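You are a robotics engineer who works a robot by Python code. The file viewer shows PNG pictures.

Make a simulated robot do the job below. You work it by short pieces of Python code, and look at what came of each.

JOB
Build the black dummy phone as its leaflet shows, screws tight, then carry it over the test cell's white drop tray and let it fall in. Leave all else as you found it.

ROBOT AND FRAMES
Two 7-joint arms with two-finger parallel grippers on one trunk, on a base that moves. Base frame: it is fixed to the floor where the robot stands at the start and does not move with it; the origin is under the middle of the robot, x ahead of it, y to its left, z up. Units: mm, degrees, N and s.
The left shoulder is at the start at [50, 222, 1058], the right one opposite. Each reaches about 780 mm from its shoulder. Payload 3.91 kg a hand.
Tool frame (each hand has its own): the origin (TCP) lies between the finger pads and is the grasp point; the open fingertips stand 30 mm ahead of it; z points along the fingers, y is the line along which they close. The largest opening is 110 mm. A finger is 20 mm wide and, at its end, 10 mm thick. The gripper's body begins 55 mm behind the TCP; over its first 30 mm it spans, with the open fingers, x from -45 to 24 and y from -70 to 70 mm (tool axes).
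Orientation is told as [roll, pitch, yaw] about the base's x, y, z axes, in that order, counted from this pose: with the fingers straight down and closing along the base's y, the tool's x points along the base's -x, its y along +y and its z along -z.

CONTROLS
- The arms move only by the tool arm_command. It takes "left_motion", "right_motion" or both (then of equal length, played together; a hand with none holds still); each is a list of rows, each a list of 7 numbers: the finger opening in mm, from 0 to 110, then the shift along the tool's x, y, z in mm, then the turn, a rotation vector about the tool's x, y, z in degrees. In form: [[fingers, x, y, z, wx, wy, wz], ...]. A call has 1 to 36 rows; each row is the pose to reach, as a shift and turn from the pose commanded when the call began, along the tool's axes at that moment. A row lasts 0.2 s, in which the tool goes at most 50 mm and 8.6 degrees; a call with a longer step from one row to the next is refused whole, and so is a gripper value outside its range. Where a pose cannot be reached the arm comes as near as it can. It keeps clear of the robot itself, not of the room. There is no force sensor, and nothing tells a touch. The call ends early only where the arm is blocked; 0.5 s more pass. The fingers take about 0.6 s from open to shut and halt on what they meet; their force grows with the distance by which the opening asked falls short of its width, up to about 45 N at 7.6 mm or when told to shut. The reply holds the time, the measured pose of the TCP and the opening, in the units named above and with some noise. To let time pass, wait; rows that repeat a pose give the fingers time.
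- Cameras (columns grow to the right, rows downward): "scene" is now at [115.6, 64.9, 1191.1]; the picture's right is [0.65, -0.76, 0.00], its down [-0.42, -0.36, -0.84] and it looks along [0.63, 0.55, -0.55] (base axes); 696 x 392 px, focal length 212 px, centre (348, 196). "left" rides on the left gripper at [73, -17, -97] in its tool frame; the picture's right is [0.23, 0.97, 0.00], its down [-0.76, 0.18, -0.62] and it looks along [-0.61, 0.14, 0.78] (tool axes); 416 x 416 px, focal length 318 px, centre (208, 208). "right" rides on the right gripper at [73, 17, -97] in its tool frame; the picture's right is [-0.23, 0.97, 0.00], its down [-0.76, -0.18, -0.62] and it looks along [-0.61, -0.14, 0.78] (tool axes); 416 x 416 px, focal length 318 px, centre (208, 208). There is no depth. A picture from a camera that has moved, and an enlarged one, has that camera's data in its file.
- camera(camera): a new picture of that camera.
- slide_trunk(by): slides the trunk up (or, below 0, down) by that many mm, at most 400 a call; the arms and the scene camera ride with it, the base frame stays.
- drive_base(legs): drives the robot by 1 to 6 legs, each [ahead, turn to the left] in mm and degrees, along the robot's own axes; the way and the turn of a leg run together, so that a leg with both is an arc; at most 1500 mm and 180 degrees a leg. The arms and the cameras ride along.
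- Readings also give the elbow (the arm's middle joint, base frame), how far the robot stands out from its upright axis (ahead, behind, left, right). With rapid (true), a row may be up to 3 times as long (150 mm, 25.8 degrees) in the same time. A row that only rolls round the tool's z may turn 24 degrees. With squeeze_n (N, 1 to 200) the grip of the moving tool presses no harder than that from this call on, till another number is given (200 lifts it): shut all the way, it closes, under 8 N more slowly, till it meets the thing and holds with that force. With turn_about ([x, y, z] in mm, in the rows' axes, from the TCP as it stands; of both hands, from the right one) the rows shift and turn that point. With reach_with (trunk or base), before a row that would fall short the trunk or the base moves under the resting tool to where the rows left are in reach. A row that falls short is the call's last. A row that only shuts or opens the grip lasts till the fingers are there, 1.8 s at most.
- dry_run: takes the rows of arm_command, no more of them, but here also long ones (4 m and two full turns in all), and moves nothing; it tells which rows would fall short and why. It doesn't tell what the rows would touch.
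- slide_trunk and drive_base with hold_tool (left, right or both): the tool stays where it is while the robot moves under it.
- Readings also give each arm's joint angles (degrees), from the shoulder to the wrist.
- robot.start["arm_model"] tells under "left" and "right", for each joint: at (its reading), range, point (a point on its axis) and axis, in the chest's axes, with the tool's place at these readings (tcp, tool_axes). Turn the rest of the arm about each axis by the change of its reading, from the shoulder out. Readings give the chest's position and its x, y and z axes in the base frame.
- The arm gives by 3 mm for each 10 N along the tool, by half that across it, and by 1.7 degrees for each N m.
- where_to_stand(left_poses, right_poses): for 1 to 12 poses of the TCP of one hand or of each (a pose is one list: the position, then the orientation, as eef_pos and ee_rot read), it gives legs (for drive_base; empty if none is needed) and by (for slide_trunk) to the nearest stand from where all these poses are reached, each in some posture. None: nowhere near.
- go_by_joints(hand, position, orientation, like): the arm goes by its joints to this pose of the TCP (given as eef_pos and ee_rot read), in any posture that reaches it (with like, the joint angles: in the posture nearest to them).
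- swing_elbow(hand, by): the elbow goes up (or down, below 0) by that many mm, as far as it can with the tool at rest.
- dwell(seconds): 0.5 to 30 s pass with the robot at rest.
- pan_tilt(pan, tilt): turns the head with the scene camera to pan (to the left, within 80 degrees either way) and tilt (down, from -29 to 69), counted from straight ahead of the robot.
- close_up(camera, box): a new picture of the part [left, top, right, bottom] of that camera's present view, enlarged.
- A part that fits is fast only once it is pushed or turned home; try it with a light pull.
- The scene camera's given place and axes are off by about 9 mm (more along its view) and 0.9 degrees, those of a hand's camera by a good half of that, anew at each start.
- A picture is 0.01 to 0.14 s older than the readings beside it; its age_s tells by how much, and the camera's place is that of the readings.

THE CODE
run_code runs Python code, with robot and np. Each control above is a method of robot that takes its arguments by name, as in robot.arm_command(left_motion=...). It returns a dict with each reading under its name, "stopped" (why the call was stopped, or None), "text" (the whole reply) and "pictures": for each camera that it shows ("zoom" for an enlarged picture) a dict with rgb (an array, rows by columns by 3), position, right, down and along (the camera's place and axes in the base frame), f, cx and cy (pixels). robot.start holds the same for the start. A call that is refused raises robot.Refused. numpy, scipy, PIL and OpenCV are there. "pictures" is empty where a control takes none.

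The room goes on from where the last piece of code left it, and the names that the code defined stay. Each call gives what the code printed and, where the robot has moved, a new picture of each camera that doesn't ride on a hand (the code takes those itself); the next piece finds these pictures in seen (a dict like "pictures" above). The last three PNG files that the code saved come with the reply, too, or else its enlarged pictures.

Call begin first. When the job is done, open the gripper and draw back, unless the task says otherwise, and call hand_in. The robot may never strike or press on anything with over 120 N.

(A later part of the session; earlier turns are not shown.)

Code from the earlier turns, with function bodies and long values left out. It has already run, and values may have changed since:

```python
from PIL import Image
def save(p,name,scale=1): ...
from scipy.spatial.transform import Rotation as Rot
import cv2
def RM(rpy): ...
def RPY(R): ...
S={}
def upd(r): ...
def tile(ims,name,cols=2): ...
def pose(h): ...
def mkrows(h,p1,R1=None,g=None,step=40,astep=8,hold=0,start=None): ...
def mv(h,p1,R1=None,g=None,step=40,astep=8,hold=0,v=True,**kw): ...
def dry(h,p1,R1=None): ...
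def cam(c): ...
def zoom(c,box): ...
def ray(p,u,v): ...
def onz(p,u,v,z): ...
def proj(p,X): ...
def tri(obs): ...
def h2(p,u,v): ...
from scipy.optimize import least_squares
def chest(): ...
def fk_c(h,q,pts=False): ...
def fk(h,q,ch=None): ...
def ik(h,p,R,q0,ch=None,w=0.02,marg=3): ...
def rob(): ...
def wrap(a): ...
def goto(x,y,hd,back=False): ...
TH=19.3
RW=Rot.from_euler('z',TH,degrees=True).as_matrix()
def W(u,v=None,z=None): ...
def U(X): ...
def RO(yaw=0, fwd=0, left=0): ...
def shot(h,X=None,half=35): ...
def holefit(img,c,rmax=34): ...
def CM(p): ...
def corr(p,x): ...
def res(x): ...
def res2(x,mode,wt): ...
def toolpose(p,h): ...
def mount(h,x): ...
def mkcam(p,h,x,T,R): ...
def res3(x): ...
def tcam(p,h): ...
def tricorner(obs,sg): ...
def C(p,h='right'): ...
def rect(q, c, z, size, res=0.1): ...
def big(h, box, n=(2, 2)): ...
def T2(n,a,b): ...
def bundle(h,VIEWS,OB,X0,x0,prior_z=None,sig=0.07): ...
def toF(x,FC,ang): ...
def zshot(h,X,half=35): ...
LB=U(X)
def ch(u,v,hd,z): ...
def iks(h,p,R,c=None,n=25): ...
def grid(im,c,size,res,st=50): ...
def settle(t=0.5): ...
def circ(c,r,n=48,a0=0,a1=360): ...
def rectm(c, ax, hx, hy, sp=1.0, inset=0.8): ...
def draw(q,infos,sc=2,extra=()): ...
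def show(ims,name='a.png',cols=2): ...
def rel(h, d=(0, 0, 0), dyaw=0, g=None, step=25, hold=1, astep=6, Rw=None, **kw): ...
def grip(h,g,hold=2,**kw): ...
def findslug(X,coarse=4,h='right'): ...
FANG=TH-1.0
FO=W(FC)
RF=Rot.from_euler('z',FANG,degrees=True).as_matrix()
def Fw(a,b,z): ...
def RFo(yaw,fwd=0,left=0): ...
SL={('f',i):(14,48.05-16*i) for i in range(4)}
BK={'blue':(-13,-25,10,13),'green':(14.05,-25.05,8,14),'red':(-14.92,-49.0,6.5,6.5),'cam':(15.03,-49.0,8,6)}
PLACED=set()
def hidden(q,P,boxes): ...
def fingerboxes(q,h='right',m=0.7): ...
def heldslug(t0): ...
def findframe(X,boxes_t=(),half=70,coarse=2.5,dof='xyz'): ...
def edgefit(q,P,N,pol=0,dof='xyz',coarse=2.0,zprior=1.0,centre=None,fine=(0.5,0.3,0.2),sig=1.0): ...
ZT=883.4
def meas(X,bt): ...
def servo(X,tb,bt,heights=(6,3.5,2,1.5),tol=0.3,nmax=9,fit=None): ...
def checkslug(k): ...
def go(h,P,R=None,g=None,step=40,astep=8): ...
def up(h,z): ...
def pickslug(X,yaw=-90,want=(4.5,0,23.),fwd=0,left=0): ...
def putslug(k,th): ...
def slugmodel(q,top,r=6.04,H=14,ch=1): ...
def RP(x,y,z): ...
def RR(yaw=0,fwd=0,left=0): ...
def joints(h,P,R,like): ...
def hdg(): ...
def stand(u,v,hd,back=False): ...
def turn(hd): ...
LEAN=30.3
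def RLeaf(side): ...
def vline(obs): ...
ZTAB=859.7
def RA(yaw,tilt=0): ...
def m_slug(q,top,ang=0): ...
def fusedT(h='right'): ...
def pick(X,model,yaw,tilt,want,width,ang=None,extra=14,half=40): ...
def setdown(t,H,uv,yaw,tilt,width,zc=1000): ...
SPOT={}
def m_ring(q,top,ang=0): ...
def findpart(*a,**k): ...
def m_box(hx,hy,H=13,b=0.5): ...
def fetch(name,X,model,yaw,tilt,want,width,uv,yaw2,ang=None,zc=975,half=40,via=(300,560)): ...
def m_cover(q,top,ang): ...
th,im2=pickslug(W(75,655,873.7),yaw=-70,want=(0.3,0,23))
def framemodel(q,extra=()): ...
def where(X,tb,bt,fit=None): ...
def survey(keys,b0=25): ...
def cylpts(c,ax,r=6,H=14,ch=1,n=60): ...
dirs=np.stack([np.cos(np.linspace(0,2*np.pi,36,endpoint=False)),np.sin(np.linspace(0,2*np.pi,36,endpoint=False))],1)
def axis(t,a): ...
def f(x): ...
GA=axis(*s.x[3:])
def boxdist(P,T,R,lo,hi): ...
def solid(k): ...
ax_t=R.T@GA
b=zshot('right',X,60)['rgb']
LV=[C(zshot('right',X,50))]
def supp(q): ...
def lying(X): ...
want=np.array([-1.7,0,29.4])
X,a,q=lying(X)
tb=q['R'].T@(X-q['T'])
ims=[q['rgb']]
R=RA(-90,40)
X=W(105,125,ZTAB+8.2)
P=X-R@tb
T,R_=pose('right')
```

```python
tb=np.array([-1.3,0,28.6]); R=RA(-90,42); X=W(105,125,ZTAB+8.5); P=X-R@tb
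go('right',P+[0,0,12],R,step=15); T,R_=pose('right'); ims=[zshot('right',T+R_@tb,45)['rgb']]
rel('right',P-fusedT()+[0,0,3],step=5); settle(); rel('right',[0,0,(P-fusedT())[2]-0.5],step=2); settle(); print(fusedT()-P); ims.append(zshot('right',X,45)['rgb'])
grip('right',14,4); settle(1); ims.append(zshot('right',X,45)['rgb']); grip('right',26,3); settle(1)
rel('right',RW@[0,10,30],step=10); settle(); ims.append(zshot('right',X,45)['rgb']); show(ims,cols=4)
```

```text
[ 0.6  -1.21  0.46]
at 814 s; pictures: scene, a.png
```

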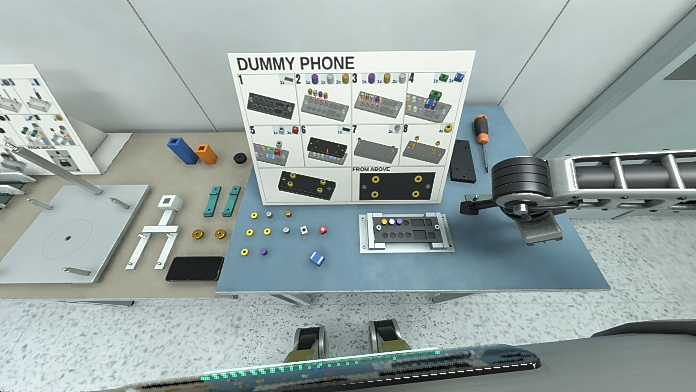

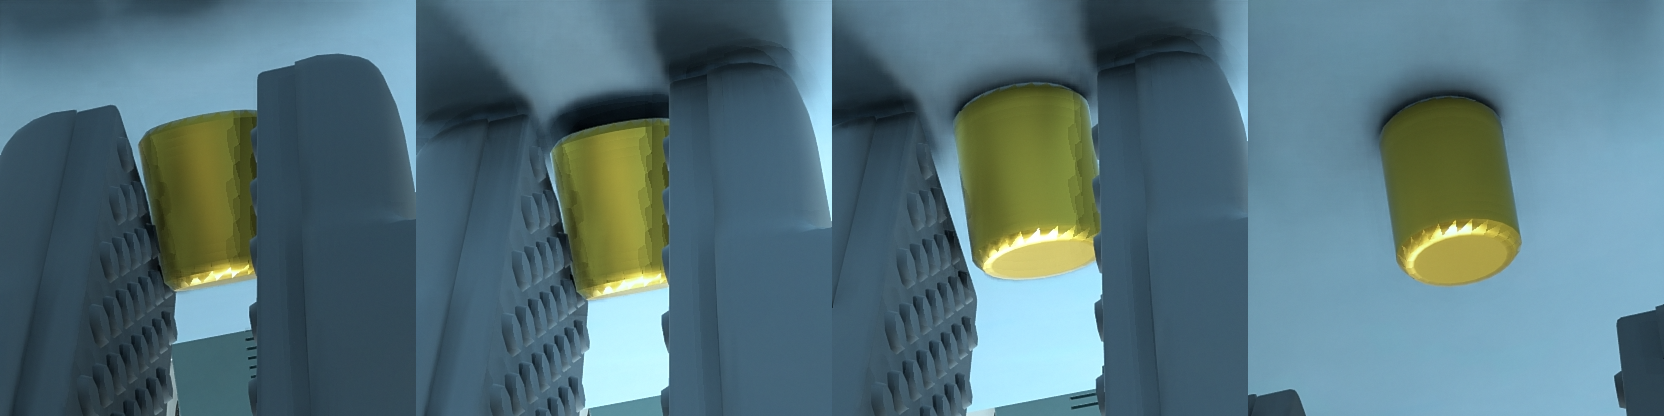

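```python
FO=FO+[-0.6,-1.0,0]
def putslug(k,th):
    X=Fw(*SL[k],ZT); R=RFo(-90); tb=th+[0,0,14]; bt=[(th+[0,0,7],(7,7,7.5))]
    up('right',965); assert go('right',X+[0,0,42]-R@tb,R)<6; go('right',X+[0,0,15]-R@tb,R,step=15)
    e,q,I=servo(X,tb,bt,heights=(6,3,1.5),tol=0.55,nmax=7); assert e is not None and np.abs(e[:2]).max()<0.9
    rel('right',[0,0,-(e[2]+2)],step=1); settle(); e,q,I=where(X,tb,bt); print('in',e); assert e[2]<0.3
    for i in range(3):
        rel('right',RF@[-0.5*e[0],-0.5*e[1],-3 if i==0 else -1.5],step=1); settle(); e,q,I=where(X,tb,bt); print('home',e)
        if e[2]<-3.2: break
    ims=[draw(q,[I],1)]; assert e[2]<-2.8
    grip('right',18,3); rel('right',[0,0,25],step=10); settle(); PLACED.add(k); ims.append(zshot('right',X,70)['rgb']); return ims
up('right',975)
th,ims=pickslug(W(105,126,873.7),yaw=-90,want=(3,0,23)); ims+=putslug(('f',3),th); show(ims,cols=4)
```

```text
slug [105.16 127.1  872.51] tool [ 1.68 -1.17 52.93] 0.064 59
slug [104.93 126.21 873.74] tool [ 3.83  1.13 30.77] 0.025 63
slug [105.25 126.73 874.11] tool [ 4.04 -0.15 21.24] 0.036 63
opening 10.6
held [ 3.96 -0.03 21.24] 0.052 25 31
  e [-0.4   2.13 15.22] rms 0.034 141 / 141 shift [0.1  0.24 0.03]
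  e [-0.6  -1.29  6.41] rms 0.034 126 / 126 shift [-0.22  0.44  0.05]
  e [0.79 0.32 2.65] rms 0.026 121 / 121 shift [ 0.07 -0.01  0.16]
  e [-0.11  0.23  1.41] rms 0.034 123 / 123 shift [-0.2  -0.5   0.53]
in [-0.38  0.03 -2.09]
home [-0.4   0.05 -4.58]
at 841 s; pictures: scene, a.png
```

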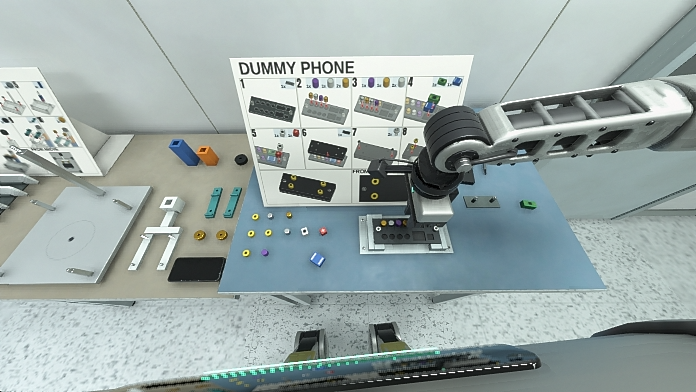

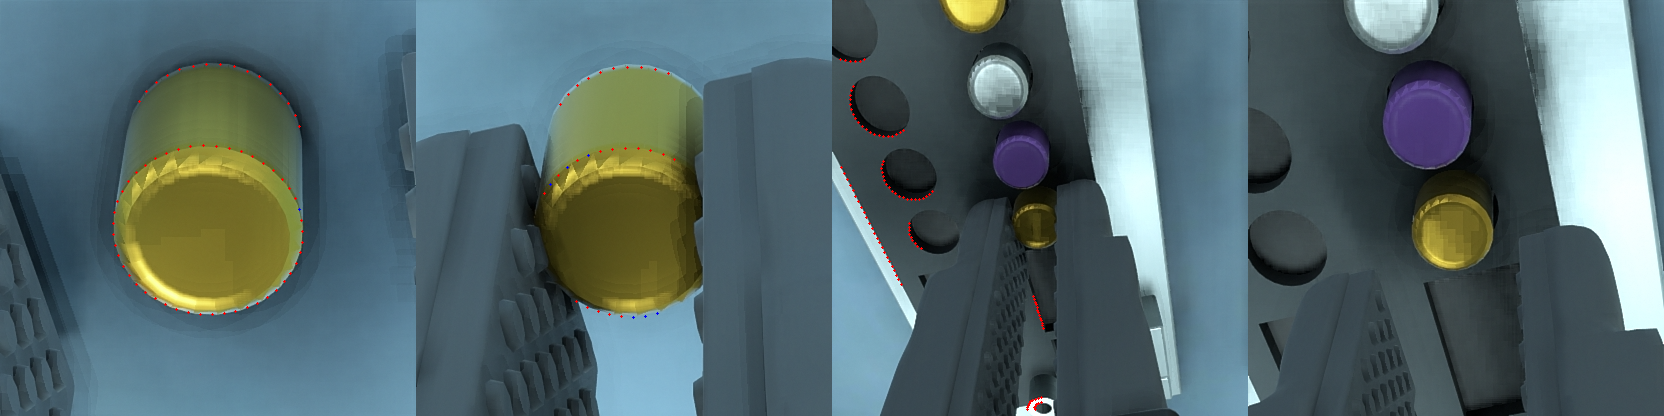

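```python
up('right',975); go('right',W(100,560,985),RO(-70))
th,ims=pickslug(W(*SPOT['grey1'],873.7),yaw=-45,want=(4.5,0,23)); ims+=putslug(('n',0),th)
up('right',975); go('right',W(120,560,985),RO(-40))
th,im2=pickslug(W(*SPOT['gold'],873.7),yaw=-15,want=(3,0,23)); up('right',965); go('right',W(110,560,965),RO(-50)); ims+=im2+putslug(('n',1),th)
show(ims,cols=4)
```

```text
slug [121.38 653.07 872.77] tool [ 2.64  0.24 51.76] 0.032 63
slug [120.58 652.98 873.37] tool [ 3.89 -1.29 31.97] 0.036 62
slug [120.98 653.38 874.44] tool [ 5.45  0.37 23.57] 0.032 63
opening 10.3
held [ 5.39 -0.1  23.57] 0.074 29 32
  e [ 0.79  0.98 15.76] rms 0.035 159 / 186 shift [-0.23  0.25 -0.14]
  e [-0.53  0.04  7.25] rms 0.033 152 / 174 shift [-0.57  0.13 -0.08]
  e [ 0.13 -0.01  2.83] rms 0.042 151 / 172 shift [-0.51 -0.38 -0.31]
  e [ 0.11 -0.01  0.7 ] rms 0.048 150 / 168 shift [ 0.12 -0.52 -0.48]
in [ 0.25  1.   -0.86]
home [ 0.17  1.12 -0.78]
home [ 0.14  0.65 -1.43]
home [-0.01 -0.36 -2.69]
Traceback (most recent call last):
  File "code85", line 3, in <module>
    th,ims=pickslug(W(*SPOT['grey1'],873.7),yaw=-45,want=(4.5,0,23)); ims+=putslug(('n',0),th)
                                                                           ~~~~~~~^^^^^^^^^^^^
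  File "code84", line 11, in putslug
    ims=[draw(q,[I],1)]; assert e[2]<-2.8
                                ^^^^^^^^^
AssertionError
at 866 s; pictures: scene, 1702_zoom.png, 1706_zoom.png, 1710_zoom.png
```

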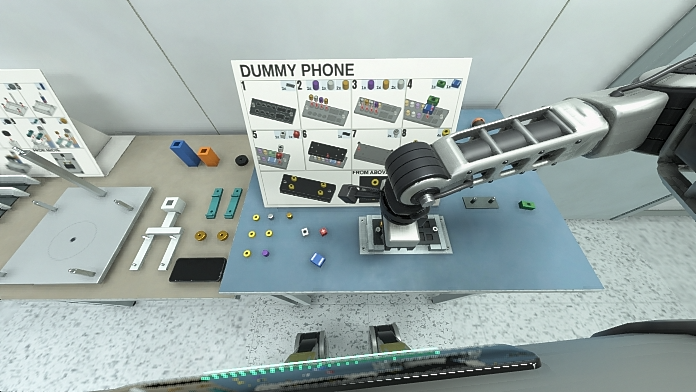

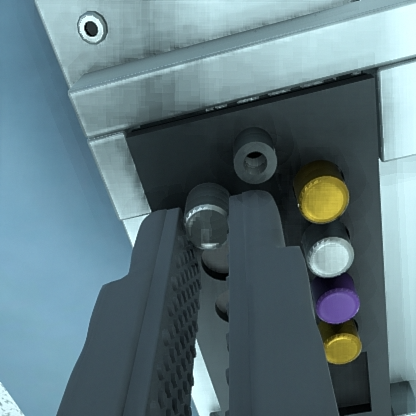

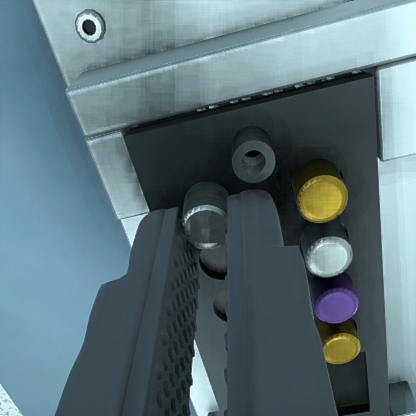

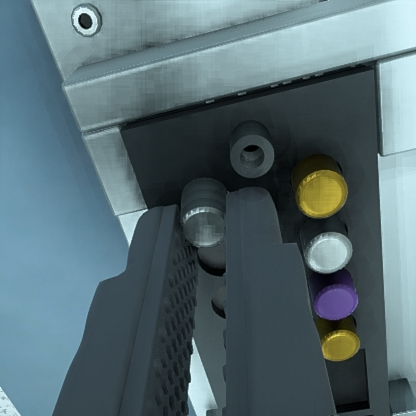

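```python
X=Fw(*SL['n',0],ZT); a=zshot('right',X+[0,0,5],35)['rgb']
rel('right',[0,0,16],step=4); settle()
t,q,I=heldslug(th); show([cv2.resize(a,None,fx=1.5,fy=1.5),draw(q,[I],1.5,[slugmodel(q,q['T']+q['R']@th)[0]])])
```

```text
held [ 5.99 -0.24 23.74] 0.046 21 32
at 868 s; pictures: scene, a.png
```

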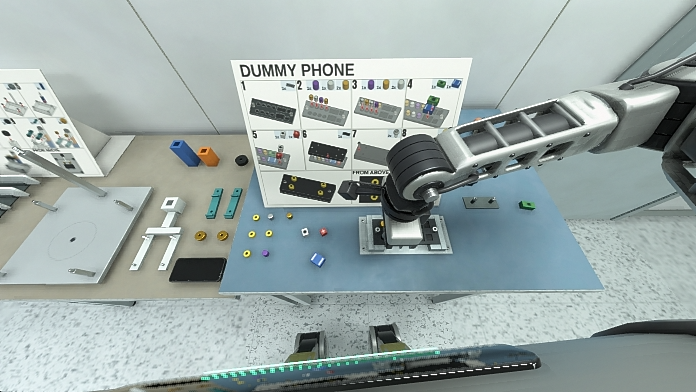

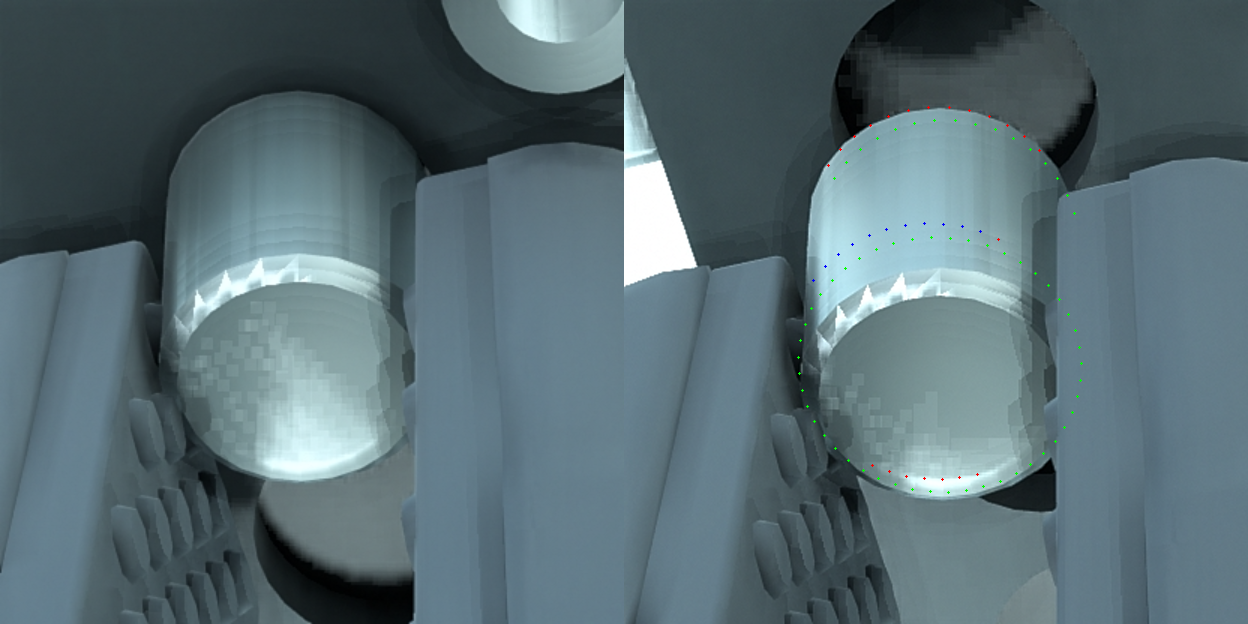

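```python
def insert(X,tb,bt,depth=4,tol=0.5,fit=None,nmax=30,zin=-1.6,press=1.5,start=(6,3)):
    lag=0; zprev=None; dzc=0; tries=0
    for it in range(nmax):
        e,q,I=where(X,tb,bt,fit); print('  e',e,'rms',I['rms'],I['n'],'lag',round(lag,1))
        assert I['rms']<0.12 and I['n']>0.5*I['of'] and I['n']>=20
        if zprev is not None: lag=max(0,lag+(e[2]-zprev)-dzc) if e[2]<0.8 else 0
        zprev=e[2]; err=np.abs(e[:2]).max()
        if it<len(start): d=np.r_[-e[:2],start[it]-e[2]]
        elif e[2]<zin:
            if e[2]<-depth+0.3 or lag>press+0.5: break
            d=np.r_[-0.4*e[:2],-min(1.5,e[2]+depth+1)]
        elif lag>1.6:
            tries+=1; d=np.r_[-e[:2]*0.6,lag+1.2-min(e[2],0)]; print('  caught')
            if tries>3: return None,q,I
        elif err>tol: d=np.r_[-0.7*e[:2],(0 if e[2]<1.8 else -1.0) if (e[2]>0.2 or err<tol+0.35) else 1.0]
        else: d=np.r_[-0.3*e[:2],-1.1]
        dzc=d[2]; rel('right',RF@d,step=3,hold=1); settle()
    else: return None,q,I
    return e,q,I
def putslug(k,th):
    X=Fw(*SL[k],ZT); R=RFo(-90); tb=th+[0,0,14]; bt=[(th+[0,0,7],(7,7,7.5))]
    up('right',965); assert go('right',X+[0,0,42]-R@tb,R)<6; go('right',X+[0,0,15]-R@tb,R,step=15)
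    e,q,I=insert(X,tb,bt); assert e is not None and e[2]<-2.8
    ims=[draw(q,[I],1)]
    grip('right',18,3); rel('right',[0,0,25],step=10); settle(); PLACED.add(k); ims.append(zshot('right',X,70)['rgb']); return ims
ims=setdown(th,14.5,(120,655),-60,0,12,zc=965)
th,im2=pickslug(W(120,655,873.7),yaw=-60,want=(4,0,22.5)); ims+=im2+putslug(('n',0),th); show(ims,cols=3)
```

```text
down [-0.2   0.92 -0.27]
slug [120.24 657.01 872.91] tool [ 4.14  0.48 52.46] 0.028 62
slug [120.41 656.3  873.5 ] tool [ 4.53 -0.12 31.46] 0.027 63
slug [119.57 657.34 873.84] tool [ 4.65  0.12 21.8 ] 0.033 62
opening 10.5
held [ 4.69 -0.05 21.8 ] 0.054 28 32
  e [ 2.07 -1.65 14.76] rms 0.043 152 lag 0
  e [-0.04 -0.55  5.5 ] rms 0.041 149 lag 0
  e [-0.53  0.25  3.47] rms 0.035 144 lag 0
  e [ 0.62 -0.19  2.01] rms 0.039 143 lag 0
  e [-0.23 -0.23  0.9 ] rms 0.035 143 lag 0
  e [-0.14 -0.25 -0.1 ] rms 0.04 141 lag 0
  e [-0.06 -0.39 -1.37] rms 0.063 137 lag 0.1
  e [ 0.04 -0.39 -2.37] rms 0.044 136 lag 0
  e [-0.52  0.12 -4.04] rms 0.038 129 lag 0.1
at 908 s; pictures: scene, a.png
```

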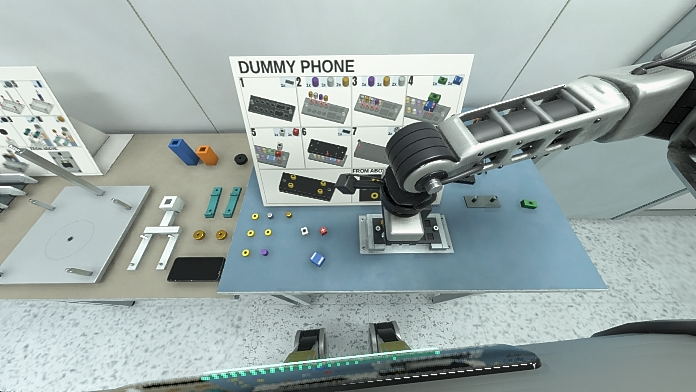

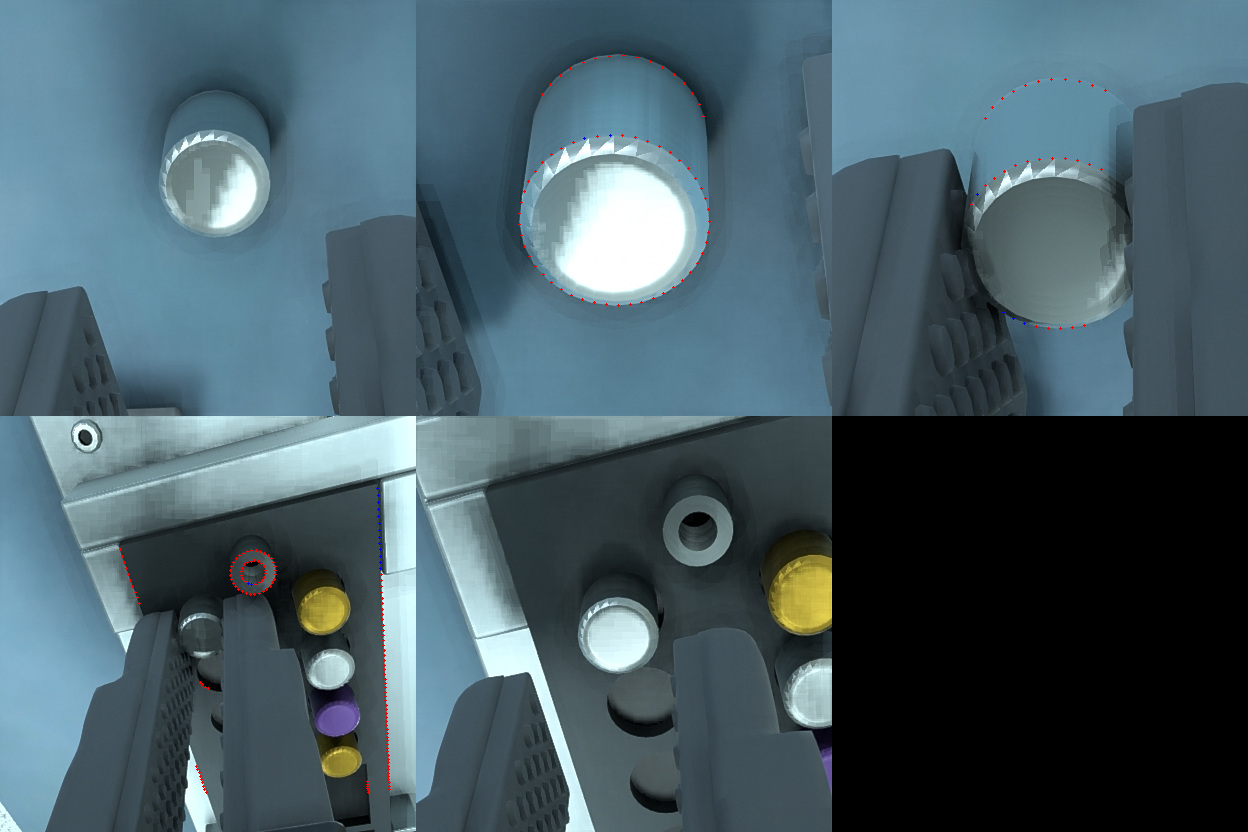

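```python
OFFS={('f',0):(-0.05,0.1),('f',1):(-0.13,0.05),('f',2):(0.25,0.26)}
_fm=framemodel
def framemodel(q,extra=()):
    P,N,pl=_fm(q,extra); Ps=[P];Ns=[N];pls=[pl]; B=fingerboxes(q)+list(extra)
    for k,(da,db) in OFFS.items():
        if k in SL:
            P,N=circ(Fw(SL[k][0]+da,SL[k][1]+db,ZT+8.9),6.02,24); a=proj(q,P); H,Wd=q['rgb'].shape[:2]
            kk=~hidden(q,P,B)&(a[:,0]>8)&(a[:,1]>8)&(a[:,0]<Wd-8)&(a[:,1]<H-8); Ps.append(P[kk]);Ns.append(N[kk]);pls.append(np.zeros(kk.sum()))
    return np.concatenate(Ps),np.concatenate(Ns),np.concatenate(pls)
ims=[]
for name,k,yw in (('gold',('n',1),-15),('grey2',('n',2),-15)):
    up('right',975); go('right',W(120,560,985),RO(-40))
    th,im2=pickslug(W(*SPOT[name],873.7),yaw=yw,want=(2.5,0,22.5)); up('right',965); go('right',W(110,560,965),RO(-50)); ims+=im2+putslug(k,th)
show(ims,cols=4)
```

```text
slug [161.45 653.76 873.51] tool [ 1.71  0.32 50.14] 0.026 64
slug [162.07 654.62 874.24] tool [ 2.    0.36 30.86] 0.032 63
slug [161.63 654.63 873.41] tool [ 2.84  1.41 22.3 ] 0.037 64
opening 10.6
held [ 2.59 -0.04 22.3 ] 0.061 28 30
  e [-0.29  0.15 14.71] rms 0.062 246 lag 0
  e [ 1.16 -1.25  7.12] rms 0.074 234 lag 0
  e [0.08 0.7  2.86] rms 0.066 220 lag 0
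  e [0.08 0.72 1.86] rms 0.058 221 lag 0
  e [ 0.04 -0.25  0.78] rms 0.066 216 lag 0
  e [ 0.13 -0.33 -0.8 ] rms 0.067 216 lag 0
  e [ 0.08 -0.28 -1.86] rms 0.067 218 lag 0
  e [ 0.19 -0.27 -3.33] rms 0.067 217 lag 0.0
  e [-0.55 -0.13 -4.22] rms 0.057 214 lag 0.1
slug [160.78 697.24 874.16] tool [ 2.59  0.6  51.5 ] 0.025 64
slug [160.54 697.43 873.9 ] tool [ 3.02 -0.44 30.68] 0.028 63
slug [160.26 697.31 873.94] tool [ 3.03  1.46 22.36] 0.029 64
opening 10.7
held [ 3.12 -0.03 22.36] 0.037 28 30
  e [ 0.13 -0.82 15.13] rms 0.074 237 lag 0
  e [-0.53  0.87  6.26] rms 0.066 230 lag 0
  e [-0.44  0.89  3.78] rms 0.063 225 lag 0
  e [ 0.51 -0.12  2.82] rms 0.064 224 lag 0
  e [-0.54 -0.11  1.7 ] rms 0.064 224 lag 0
  e [-0.52 -0.09  1.72] rms 0.059 223 lag 0
  e [ 0.54 -0.1   1.68] rms 0.074 223 lag 0
  e [-0.49 -0.19  1.62] rms 0.073 222 lag 0
  e [-0.44 -0.14  0.03] rms 0.083 220 lag 0
  e [ 0.53 -0.14 -0.99] rms 0.066 221 lag 0
  e [-0.53 -0.09 -1.01] rms 0.065 223 lag 0.1
  e [-0.48 -0.07 -0.98] rms 0.069 223 lag 0.1
  e [ 0.17  0.4  -1.56] rms 0.056 218 lag 0.1
  e [ 0.14  0.35 -2.68] rms 0.074 218 lag 0.6
  e [ 0.09  0.38 -3.74] rms 0.058 216 lag 0.6
at 978 s; pictures: scene, a.png
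```

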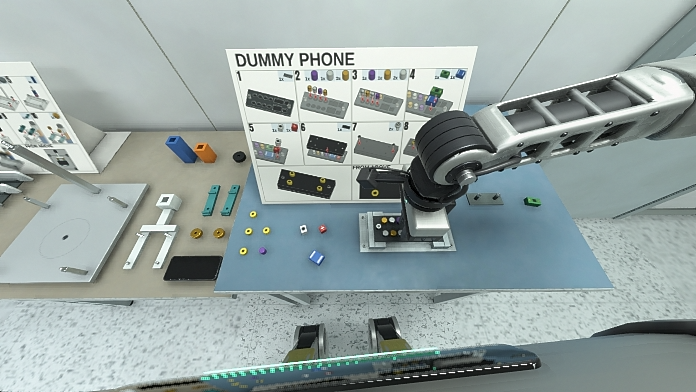

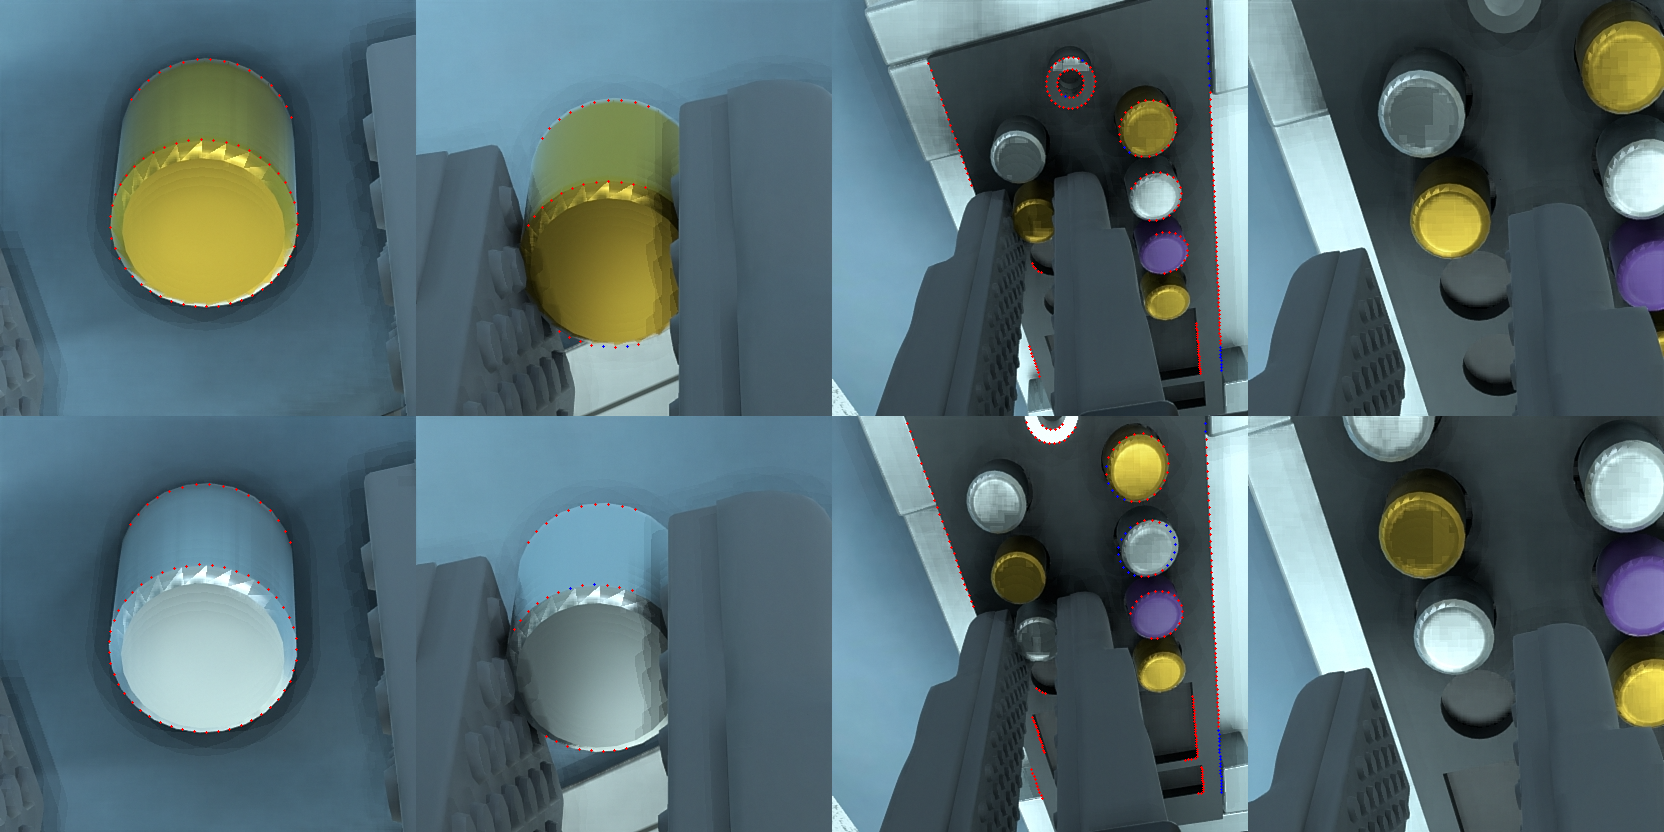

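```python
print(S['chest position'])
up('right',975); go('right',W(100,560,985),RO(-60))
th,ims=pickslug(W(*SPOT['purB'],873.7),yaw=-70,want=(2.5,0,22.5)); ims+=putslug(('n',3),th); show(ims,'b.png',cols=4)
survey(list(SL))
```

```text
[151.5, 403.2, 1214.4]
slug [ 74.14 694.83 874.25] tool [ 1.85  0.28 51.63] 0.034 57
slug [ 74.35 694.22 872.91] tool [ 3.88 -0.6  33.46] 0.031 55
slug [ 74.2  694.45 874.58] tool [ 1.54 -0.56 22.24] 0.039 59
opening 10.8
held [ 1.32 -0.01 22.24] 0.026 23 29
  e [-0.66 -1.44 15.94] rms 0.142 198 lag 0
Traceback (most recent call last):
  File "code89", line 4, in <module>
    th,ims=pickslug(W(*SPOT['purB'],873.7),yaw=-70,want=(2.5,0,22.5)); ims+=putslug(('n',3),th); show(ims,'b.png',cols=4)
                                                                            ~~~~~~~^^^^^^^^^^^^
  File "code87", line 24, in putslug
    e,q,I=insert(X,tb,bt); assert e is not None and e[2]<-2.8
          ~~~~~~^^^^^^^^^
  File "code87", line 6, in insert
    assert I['rms']<0.12 and I['n']>0.5*I['of'] and I['n']>=20
           ^^^^^^^^^^^^^^^^^^^^^^^^^^^^^^^^^^^^^^^^^^^^^^^^^^^
AssertionError
at 996 s; pictures: scene, 1990_zoom.png, 1995_zoom.png, 2003_zoom.png
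```

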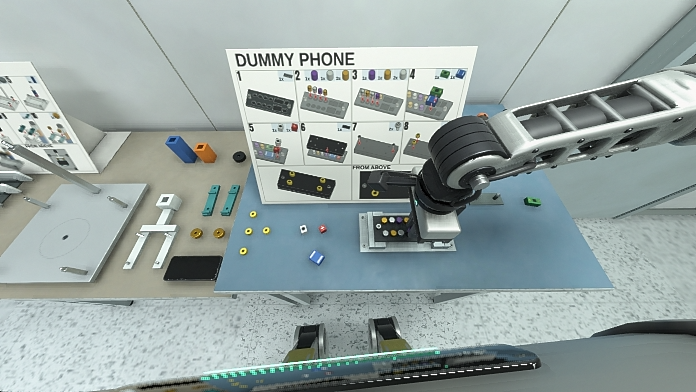

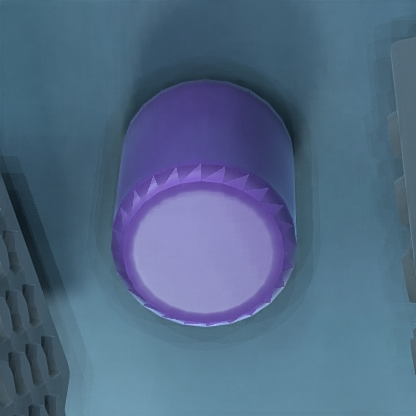

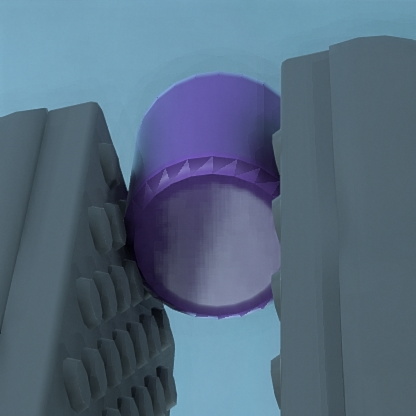

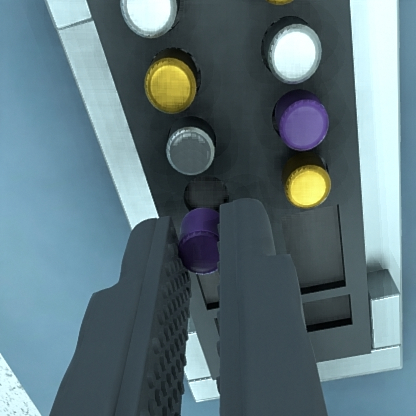

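```python
OFFS={}
X=Fw(*SL['n',3],ZT); tb=th+[0,0,14]; bt=[(th+[0,0,7],(7,7,7.5))]
q=C(big('right',[70,0,350,280],(2,2))); ex=[(q['T']+q['R']@np.array(c,float),q['R'],hs) for c,hs in bt]; P,N,pl=framemodel(q,ex)
for dof in('xyz','xyzw'):
    x,I=edgefit(q,P,N,pl,dof=dof,coarse=2.5,zprior=1.5,centre=X,fine=(0.5,0.35,0.3)); print(x,I['rms'],I['n'],I['of'])
show([draw(q,[I],1.3)])
```

```text
[-0.6   0.9  -0.76  0.  ] 0.091 161 188
[-0.54  0.7  -0.91  0.19] 0.036 161 188
at 996 s; pictures: a.png
```

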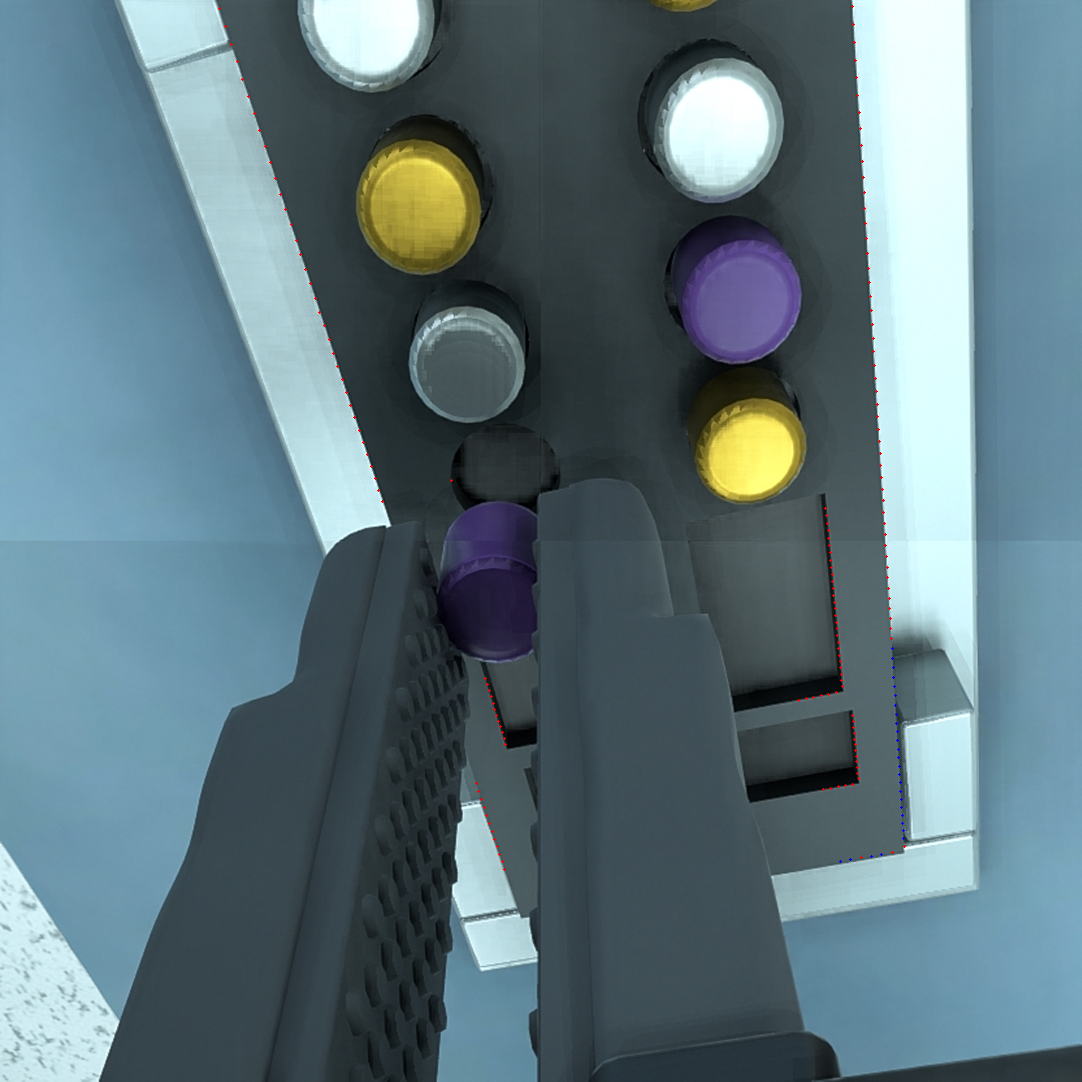

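```python
FANG+=0.19; RF=Rot.from_euler('z',FANG,degrees=True).as_matrix()
def where(X,tb,bt,fit=None):
    c=proj(C(shot('right')),X); hw=140; c=np.clip(c,hw,416-hw); q=C(big('right',[c[0]-hw,0,c[0]+hw,2*hw],(2,2)))
    ex=[(q['T']+q['R']@np.array(c,float),q['R'],hs) for c,hs in bt]
    P,N,pl=(fit or framemodel)(q,ex); x0,I=edgefit(q,P,N,pl,coarse=2.5,zprior=1.5,centre=X,fine=(0.5,))
    x,I=edgefit(q,P+x0[:3],N,pl,dof='xyzw',coarse=0,zprior=1.5,centre=X+x0[:3],fine=(0.4,0.3)); x=x+x0
    I['x']=x; I['yaw']=np.degrees(np.arctan2(-q['R'][0,1],q['R'][1,1]))-(FANG+x[3])
    if np.abs(x[:3]).max()>4: I['rms']=9
    return (q['T']+q['R']@tb-x[:3]-X)@RF,q,I
e,q,I=insert(X,tb,bt); assert e is not None and e[2]<-2.8
grip('right',18,3); rel('right',[0,0,25],step=10); settle(); PLACED.add(('n',3))
survey(list(SL))
```

```text
e [-0.63 -1.46 16.11] rms 0.038 162 lag 0
  e [-0.86 -0.12  4.26] rms 0.034 156 lag 0
  e [ 0.34 -0.2   3.28] rms 0.032 150 lag 0
  e [-0.02  0.2   2.35] rms 0.033 156 lag 0
  e [0.1  0.17 1.01] rms 0.034 155 lag 0
  e [ 0.2   0.14 -0.27] rms 0.032 154 lag 0
  e [ 0.    0.04 -1.2 ] rms 0.033 153 lag 0
  e [ 0.09  0.   -2.51] rms 0.031 157 lag 0.2
  e [ 0.13 -0.07 -3.8 ] rms 0.028 156 lag 0
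frame [-0.89  1.8  -0.15 -0.09] 0.046 336
frame [ 0.04  1.3  -0.54 -0.05] 0.035 239
('f', 0) [ 0.04 -0.2  10.19] [0.02, 0.02]
('f', 1) [ 0.55 -0.23 10.15] [0.0, 0.0]
('f', 2) [ 0.66  0.   10.08] [0.01, 0.01]
('f', 3) [-0.33  0.15  9.99] [0.0, 0.0]
('n', 0) [-0.41  0.13 10.23] [0.02, 0.02]
('n', 1) [-0.46 -0.12 10.17] [0.0, 0.0]
('n', 2) [ 0.13  0.29 10.04] [0.0, 0.0]
('n', 3) [ 0.09  0.31 10.01] [0.0, 0.0]
at 1018 s; pictures: scene, a.png
```

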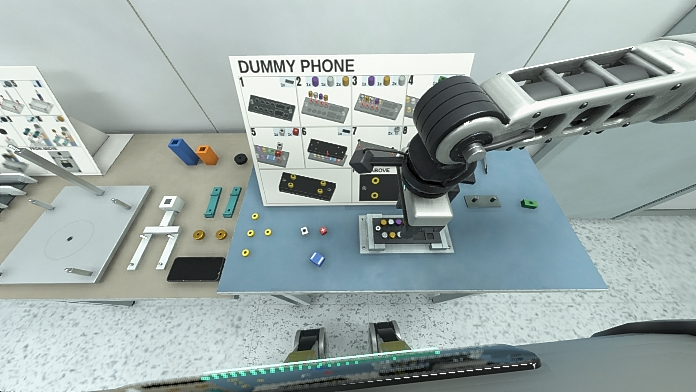

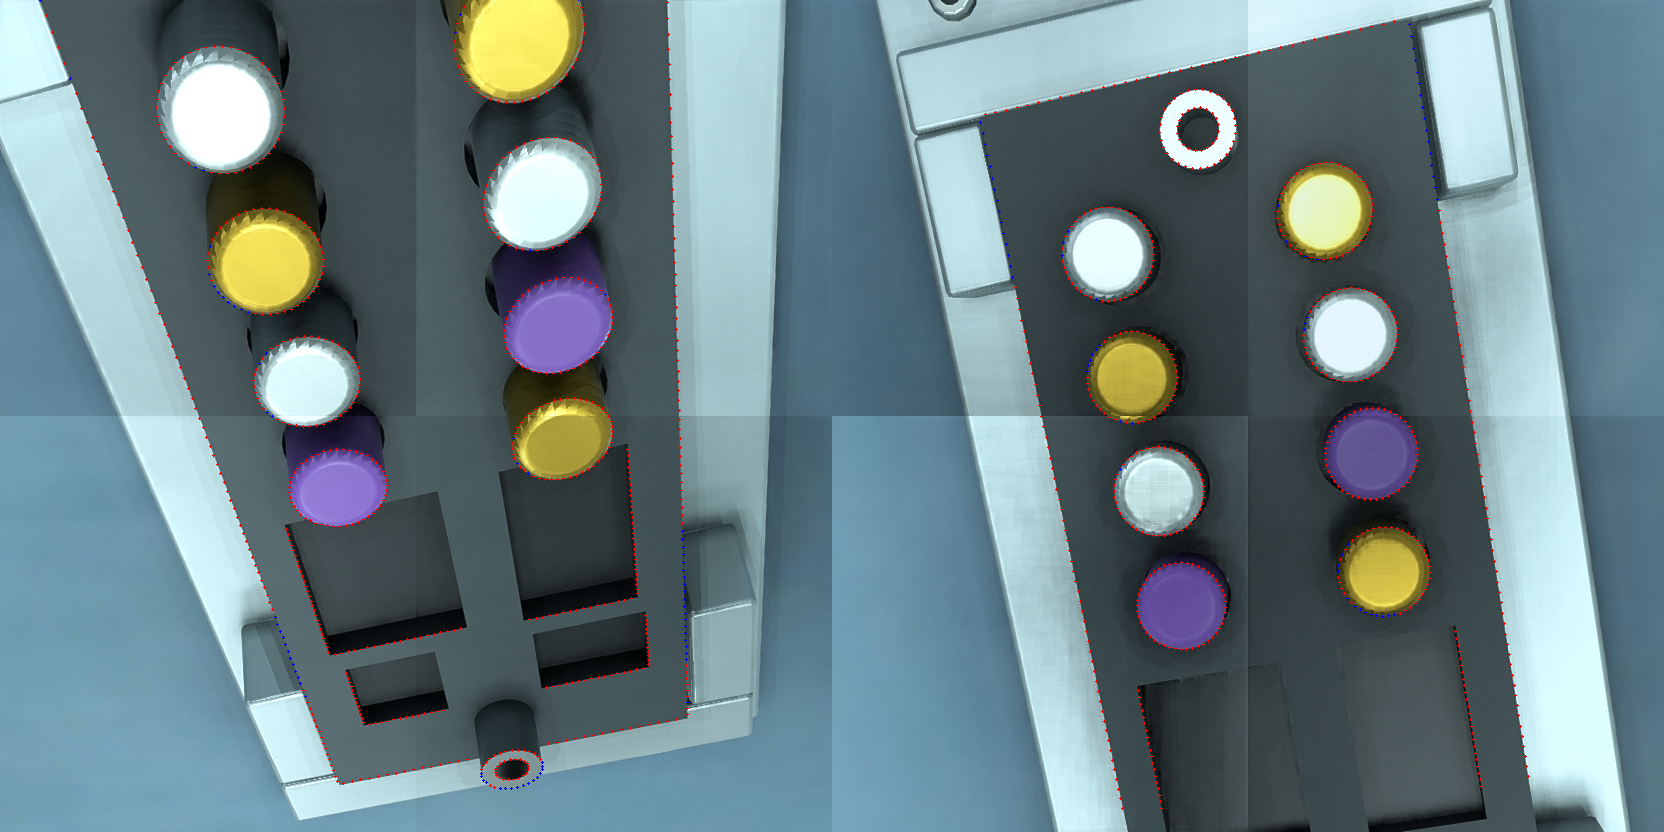

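```python
FO=FO+[-0.3,1.0,0]
def handpts(T,R,h='right'):
    sy=1 if h=='right' else -1
    L=[(x,y,z) for x in(-45,24) for y in(-58,58) for z in(-55,-125)]+[(x,sy*y,z) for x in(45,98) for y in(-5,42) for z in(-72,-130)]+[(45*np.cos(a),45*np.sin(a),z) for a in np.arange(0,6.28,0.785) for z in(-130,-235)]+[(x,y,30) for x in(-10,10) for y in(-25,25)]
    return np.array(L)@R.T+T
def leafclear(T,R,h='right'):
    P=U(handpts(T,R,h)); n=np.array([-np.cos(np.radians(LEAN)),0,np.sin(np.radians(LEAN))])
    L=P-LB; L[:,0]-=0.0175*L[:,1]; dn=L@n; s_=L@np.array([np.sin(np.radians(LEAN)),0,np.cos(np.radians(LEAN))])
    out=np.hypot(np.maximum(0,np.maximum(-L[:,1],L[:,1]-420)),np.maximum(0,s_-300))
    return round(float(np.where(out>0,np.hypot(out,np.maximum(dn,0)),dn).min()),1),round(float(P[:16,2].min()),1)
go('right',W(80,585,990),RO(-90,0,25),g=70)
p=big('right',[70,0,346,276],(2,2)); q=C(p); c=(90,600); im=rect(q,c,872.7,(140,140),0.2); Image.fromarray(grid(im,c,(140,140),0.2,10)).save('a.png')
```

```text
at 1020 s; pictures: scene, a.png
```

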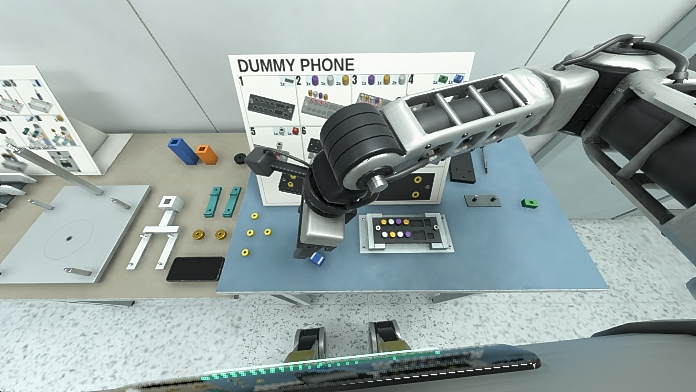

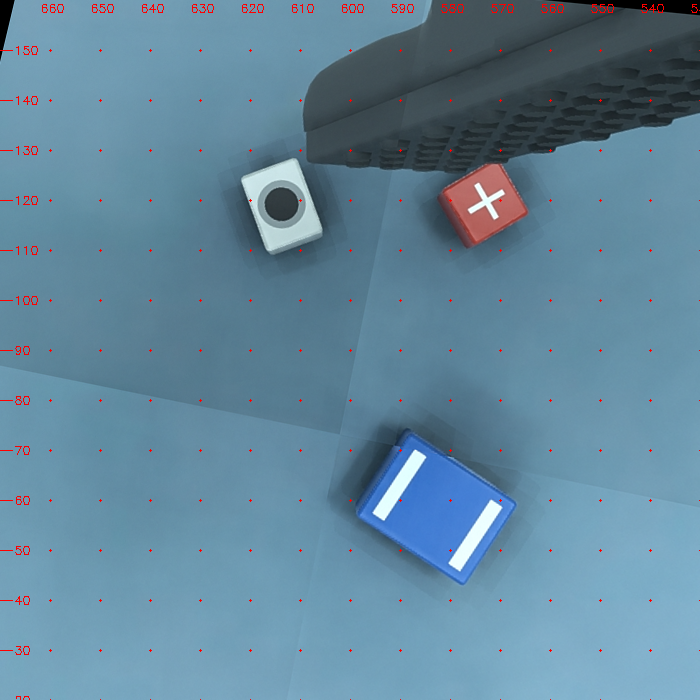

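```python
def edgefit_safe(*a,**k):
    x,I=edgefit(*a,**k)
    if np.abs(x[:3]).max()>12: x=np.zeros(4); I['rms']=9
    return x,I
def heldpart(t,model,half=50,dyaw=0):
    T,R=pose('right'); q=C(zshot('right',T+R@t-[0,0,4],half)); top=q['T']+q['R']@t; ang=np.degrees(np.arctan2(-q['R'][0,1],q['R'][1,1]))+dyaw
    P,N=model(q,top,ang); k=~hidden(q,P,fingerboxes(q)); x,I=edgefit_safe(q,P[k],N[k],dof='xyw',coarse=1.2,centre=top); t=q['R'].T@(top+x[:3]-q['T']); print('held',t,'yaw',round(x[3],2),I['rms'],I['n'],I['of']); return t,x[3],q,I
mb=m_box(13,10); print(leafclear(W(58.6,582.6,897),RA(-123.7,-25)))
t,ims=pick(W(58.6,582.6,872.7),mb,-123.7,-25,(-2.3,0,25.3),20,ang=TH-123.7,half=55)
tt,dy,q,I=heldpart(t,mb,55); ims.append(draw(q,[I],1)); show([cv2.resize(i,None,fx=1.4,fy=1.4) for i in ims],cols=3)
```

```text
(83.6, 927.8)
  part [ 57.44 583.34 874.44] -123.81 tool [-15.58  -1.12  48.65] 0.022 99 / 122
  part [ 57.84 582.31 873.93] -123.57 tool [-5.38  1.08 32.99] 0.057 115 / 122
  part [ 58.2  582.56 873.74] -123.61 tool [-3.3  -0.64 25.84] 0.036 114 / 122
opening 18.9 angle in hand 0.22340089064778113
held [-3.31  0.03 25.83] yaw 0.85 0.113 40 45
at 1030 s; pictures: scene, a.png
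```

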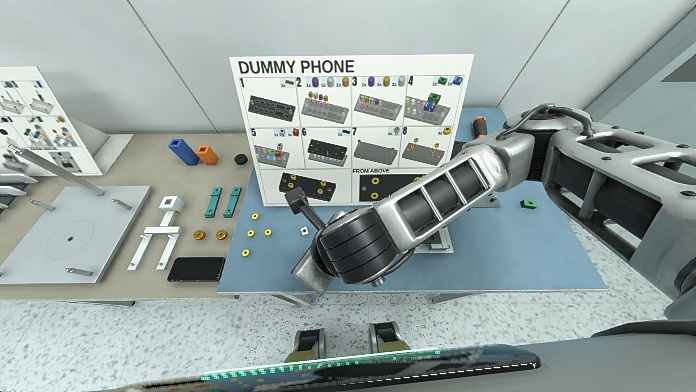

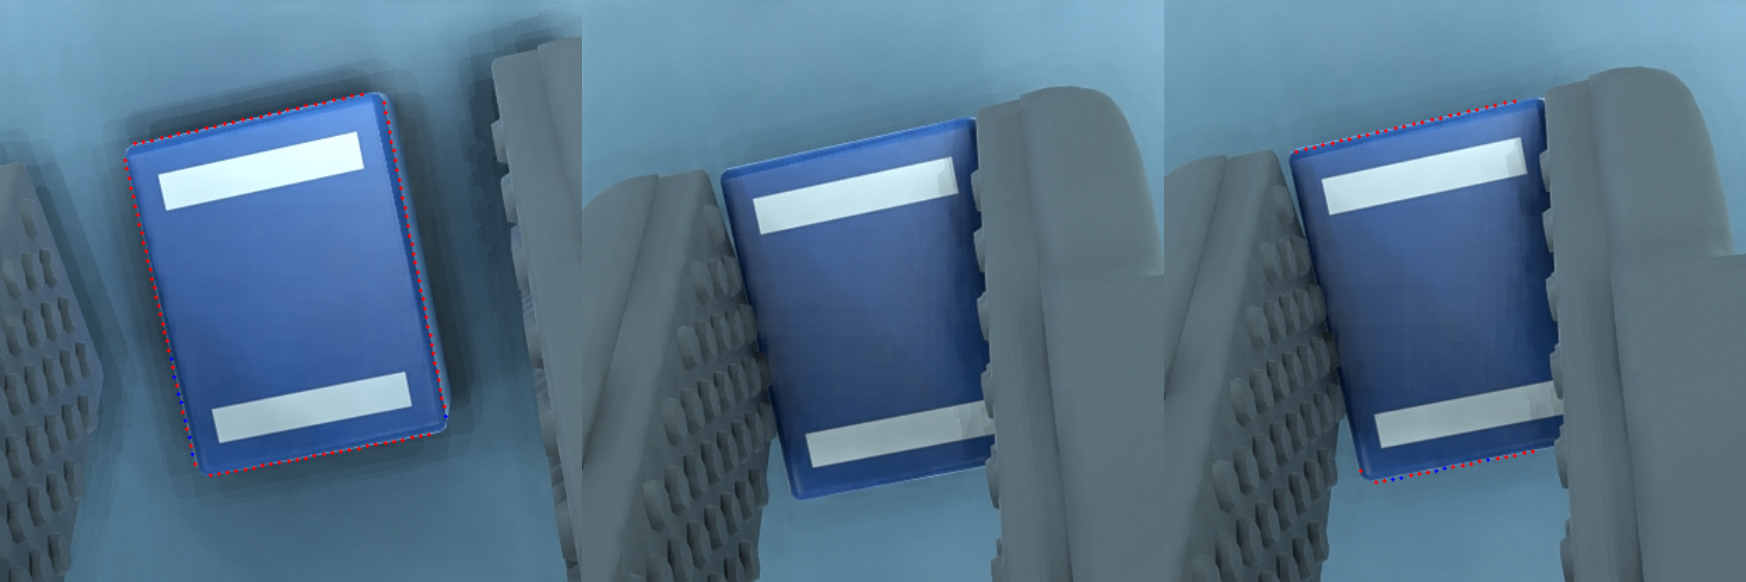

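```python
def RFa(yaw,tilt): return Rot.from_euler('z',FANG-TH,degrees=True).as_matrix()@RA(yaw,tilt)
def putblock(k,tt,tilt,H=13,tol=0.3,release=5,**kw):
    a,b,hx,hy=BK[k]; X=Fw(a,b,ZT); R=RFa(-90,tilt); tb=tt+R.T@[0,0,-H]; c_,s_=np.cos(np.radians(tilt)),abs(np.sin(np.radians(tilt)))
    bt=[((tt+tb)/2,(hy*c_+7*s_+0.5,hx+0.7,7*c_+hy*s_+0.5))]
    up('right',970); P=X-R@tb; print('clear',leafclear(P,R))
    assert go('right',P+[0,0,50],R)<6; go('right',P+[0,0,16],R,step=15)
    e,q,I=where(X,tb,bt); dy=wrap(-90-I['yaw']); print('yaw err',dy)
    if abs(dy)>0.2: rel('right',dyaw=dy); settle()
    e,q,I=insert(X,tb,bt,tol=tol,**kw); return e,q,I,(X,tb,bt)
e,q,I,cur=putblock('blue',tt,-25,H=13.6); print(e,I['yaw']); show([draw(q,[I],1)])
```

```text
clear (61.3, 952.6)
!! off by 147.8 [ 69.89 506.36 969.5 ] [72.8, 36.0, -98.6, 143.9, -131.5, 73.4, 48.0]
Traceback (most recent call last):
  File "code94", line 11, in <module>
    e,q,I,cur=putblock('blue',tt,-25,H=13.6); print(e,I['yaw']); show([draw(q,[I],1)])
              ~~~~~~~~^^^^^^^^^^^^^^^^^^^^^^
  File "code94", line 7, in putblock
    assert go('right',P+[0,0,50],R)<6; go('right',P+[0,0,16],R,step=15)
           ^^^^^^^^^^^^^^^^^^^^^^^^^^
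AssertionError
at 1033 s; pictures: scene
```

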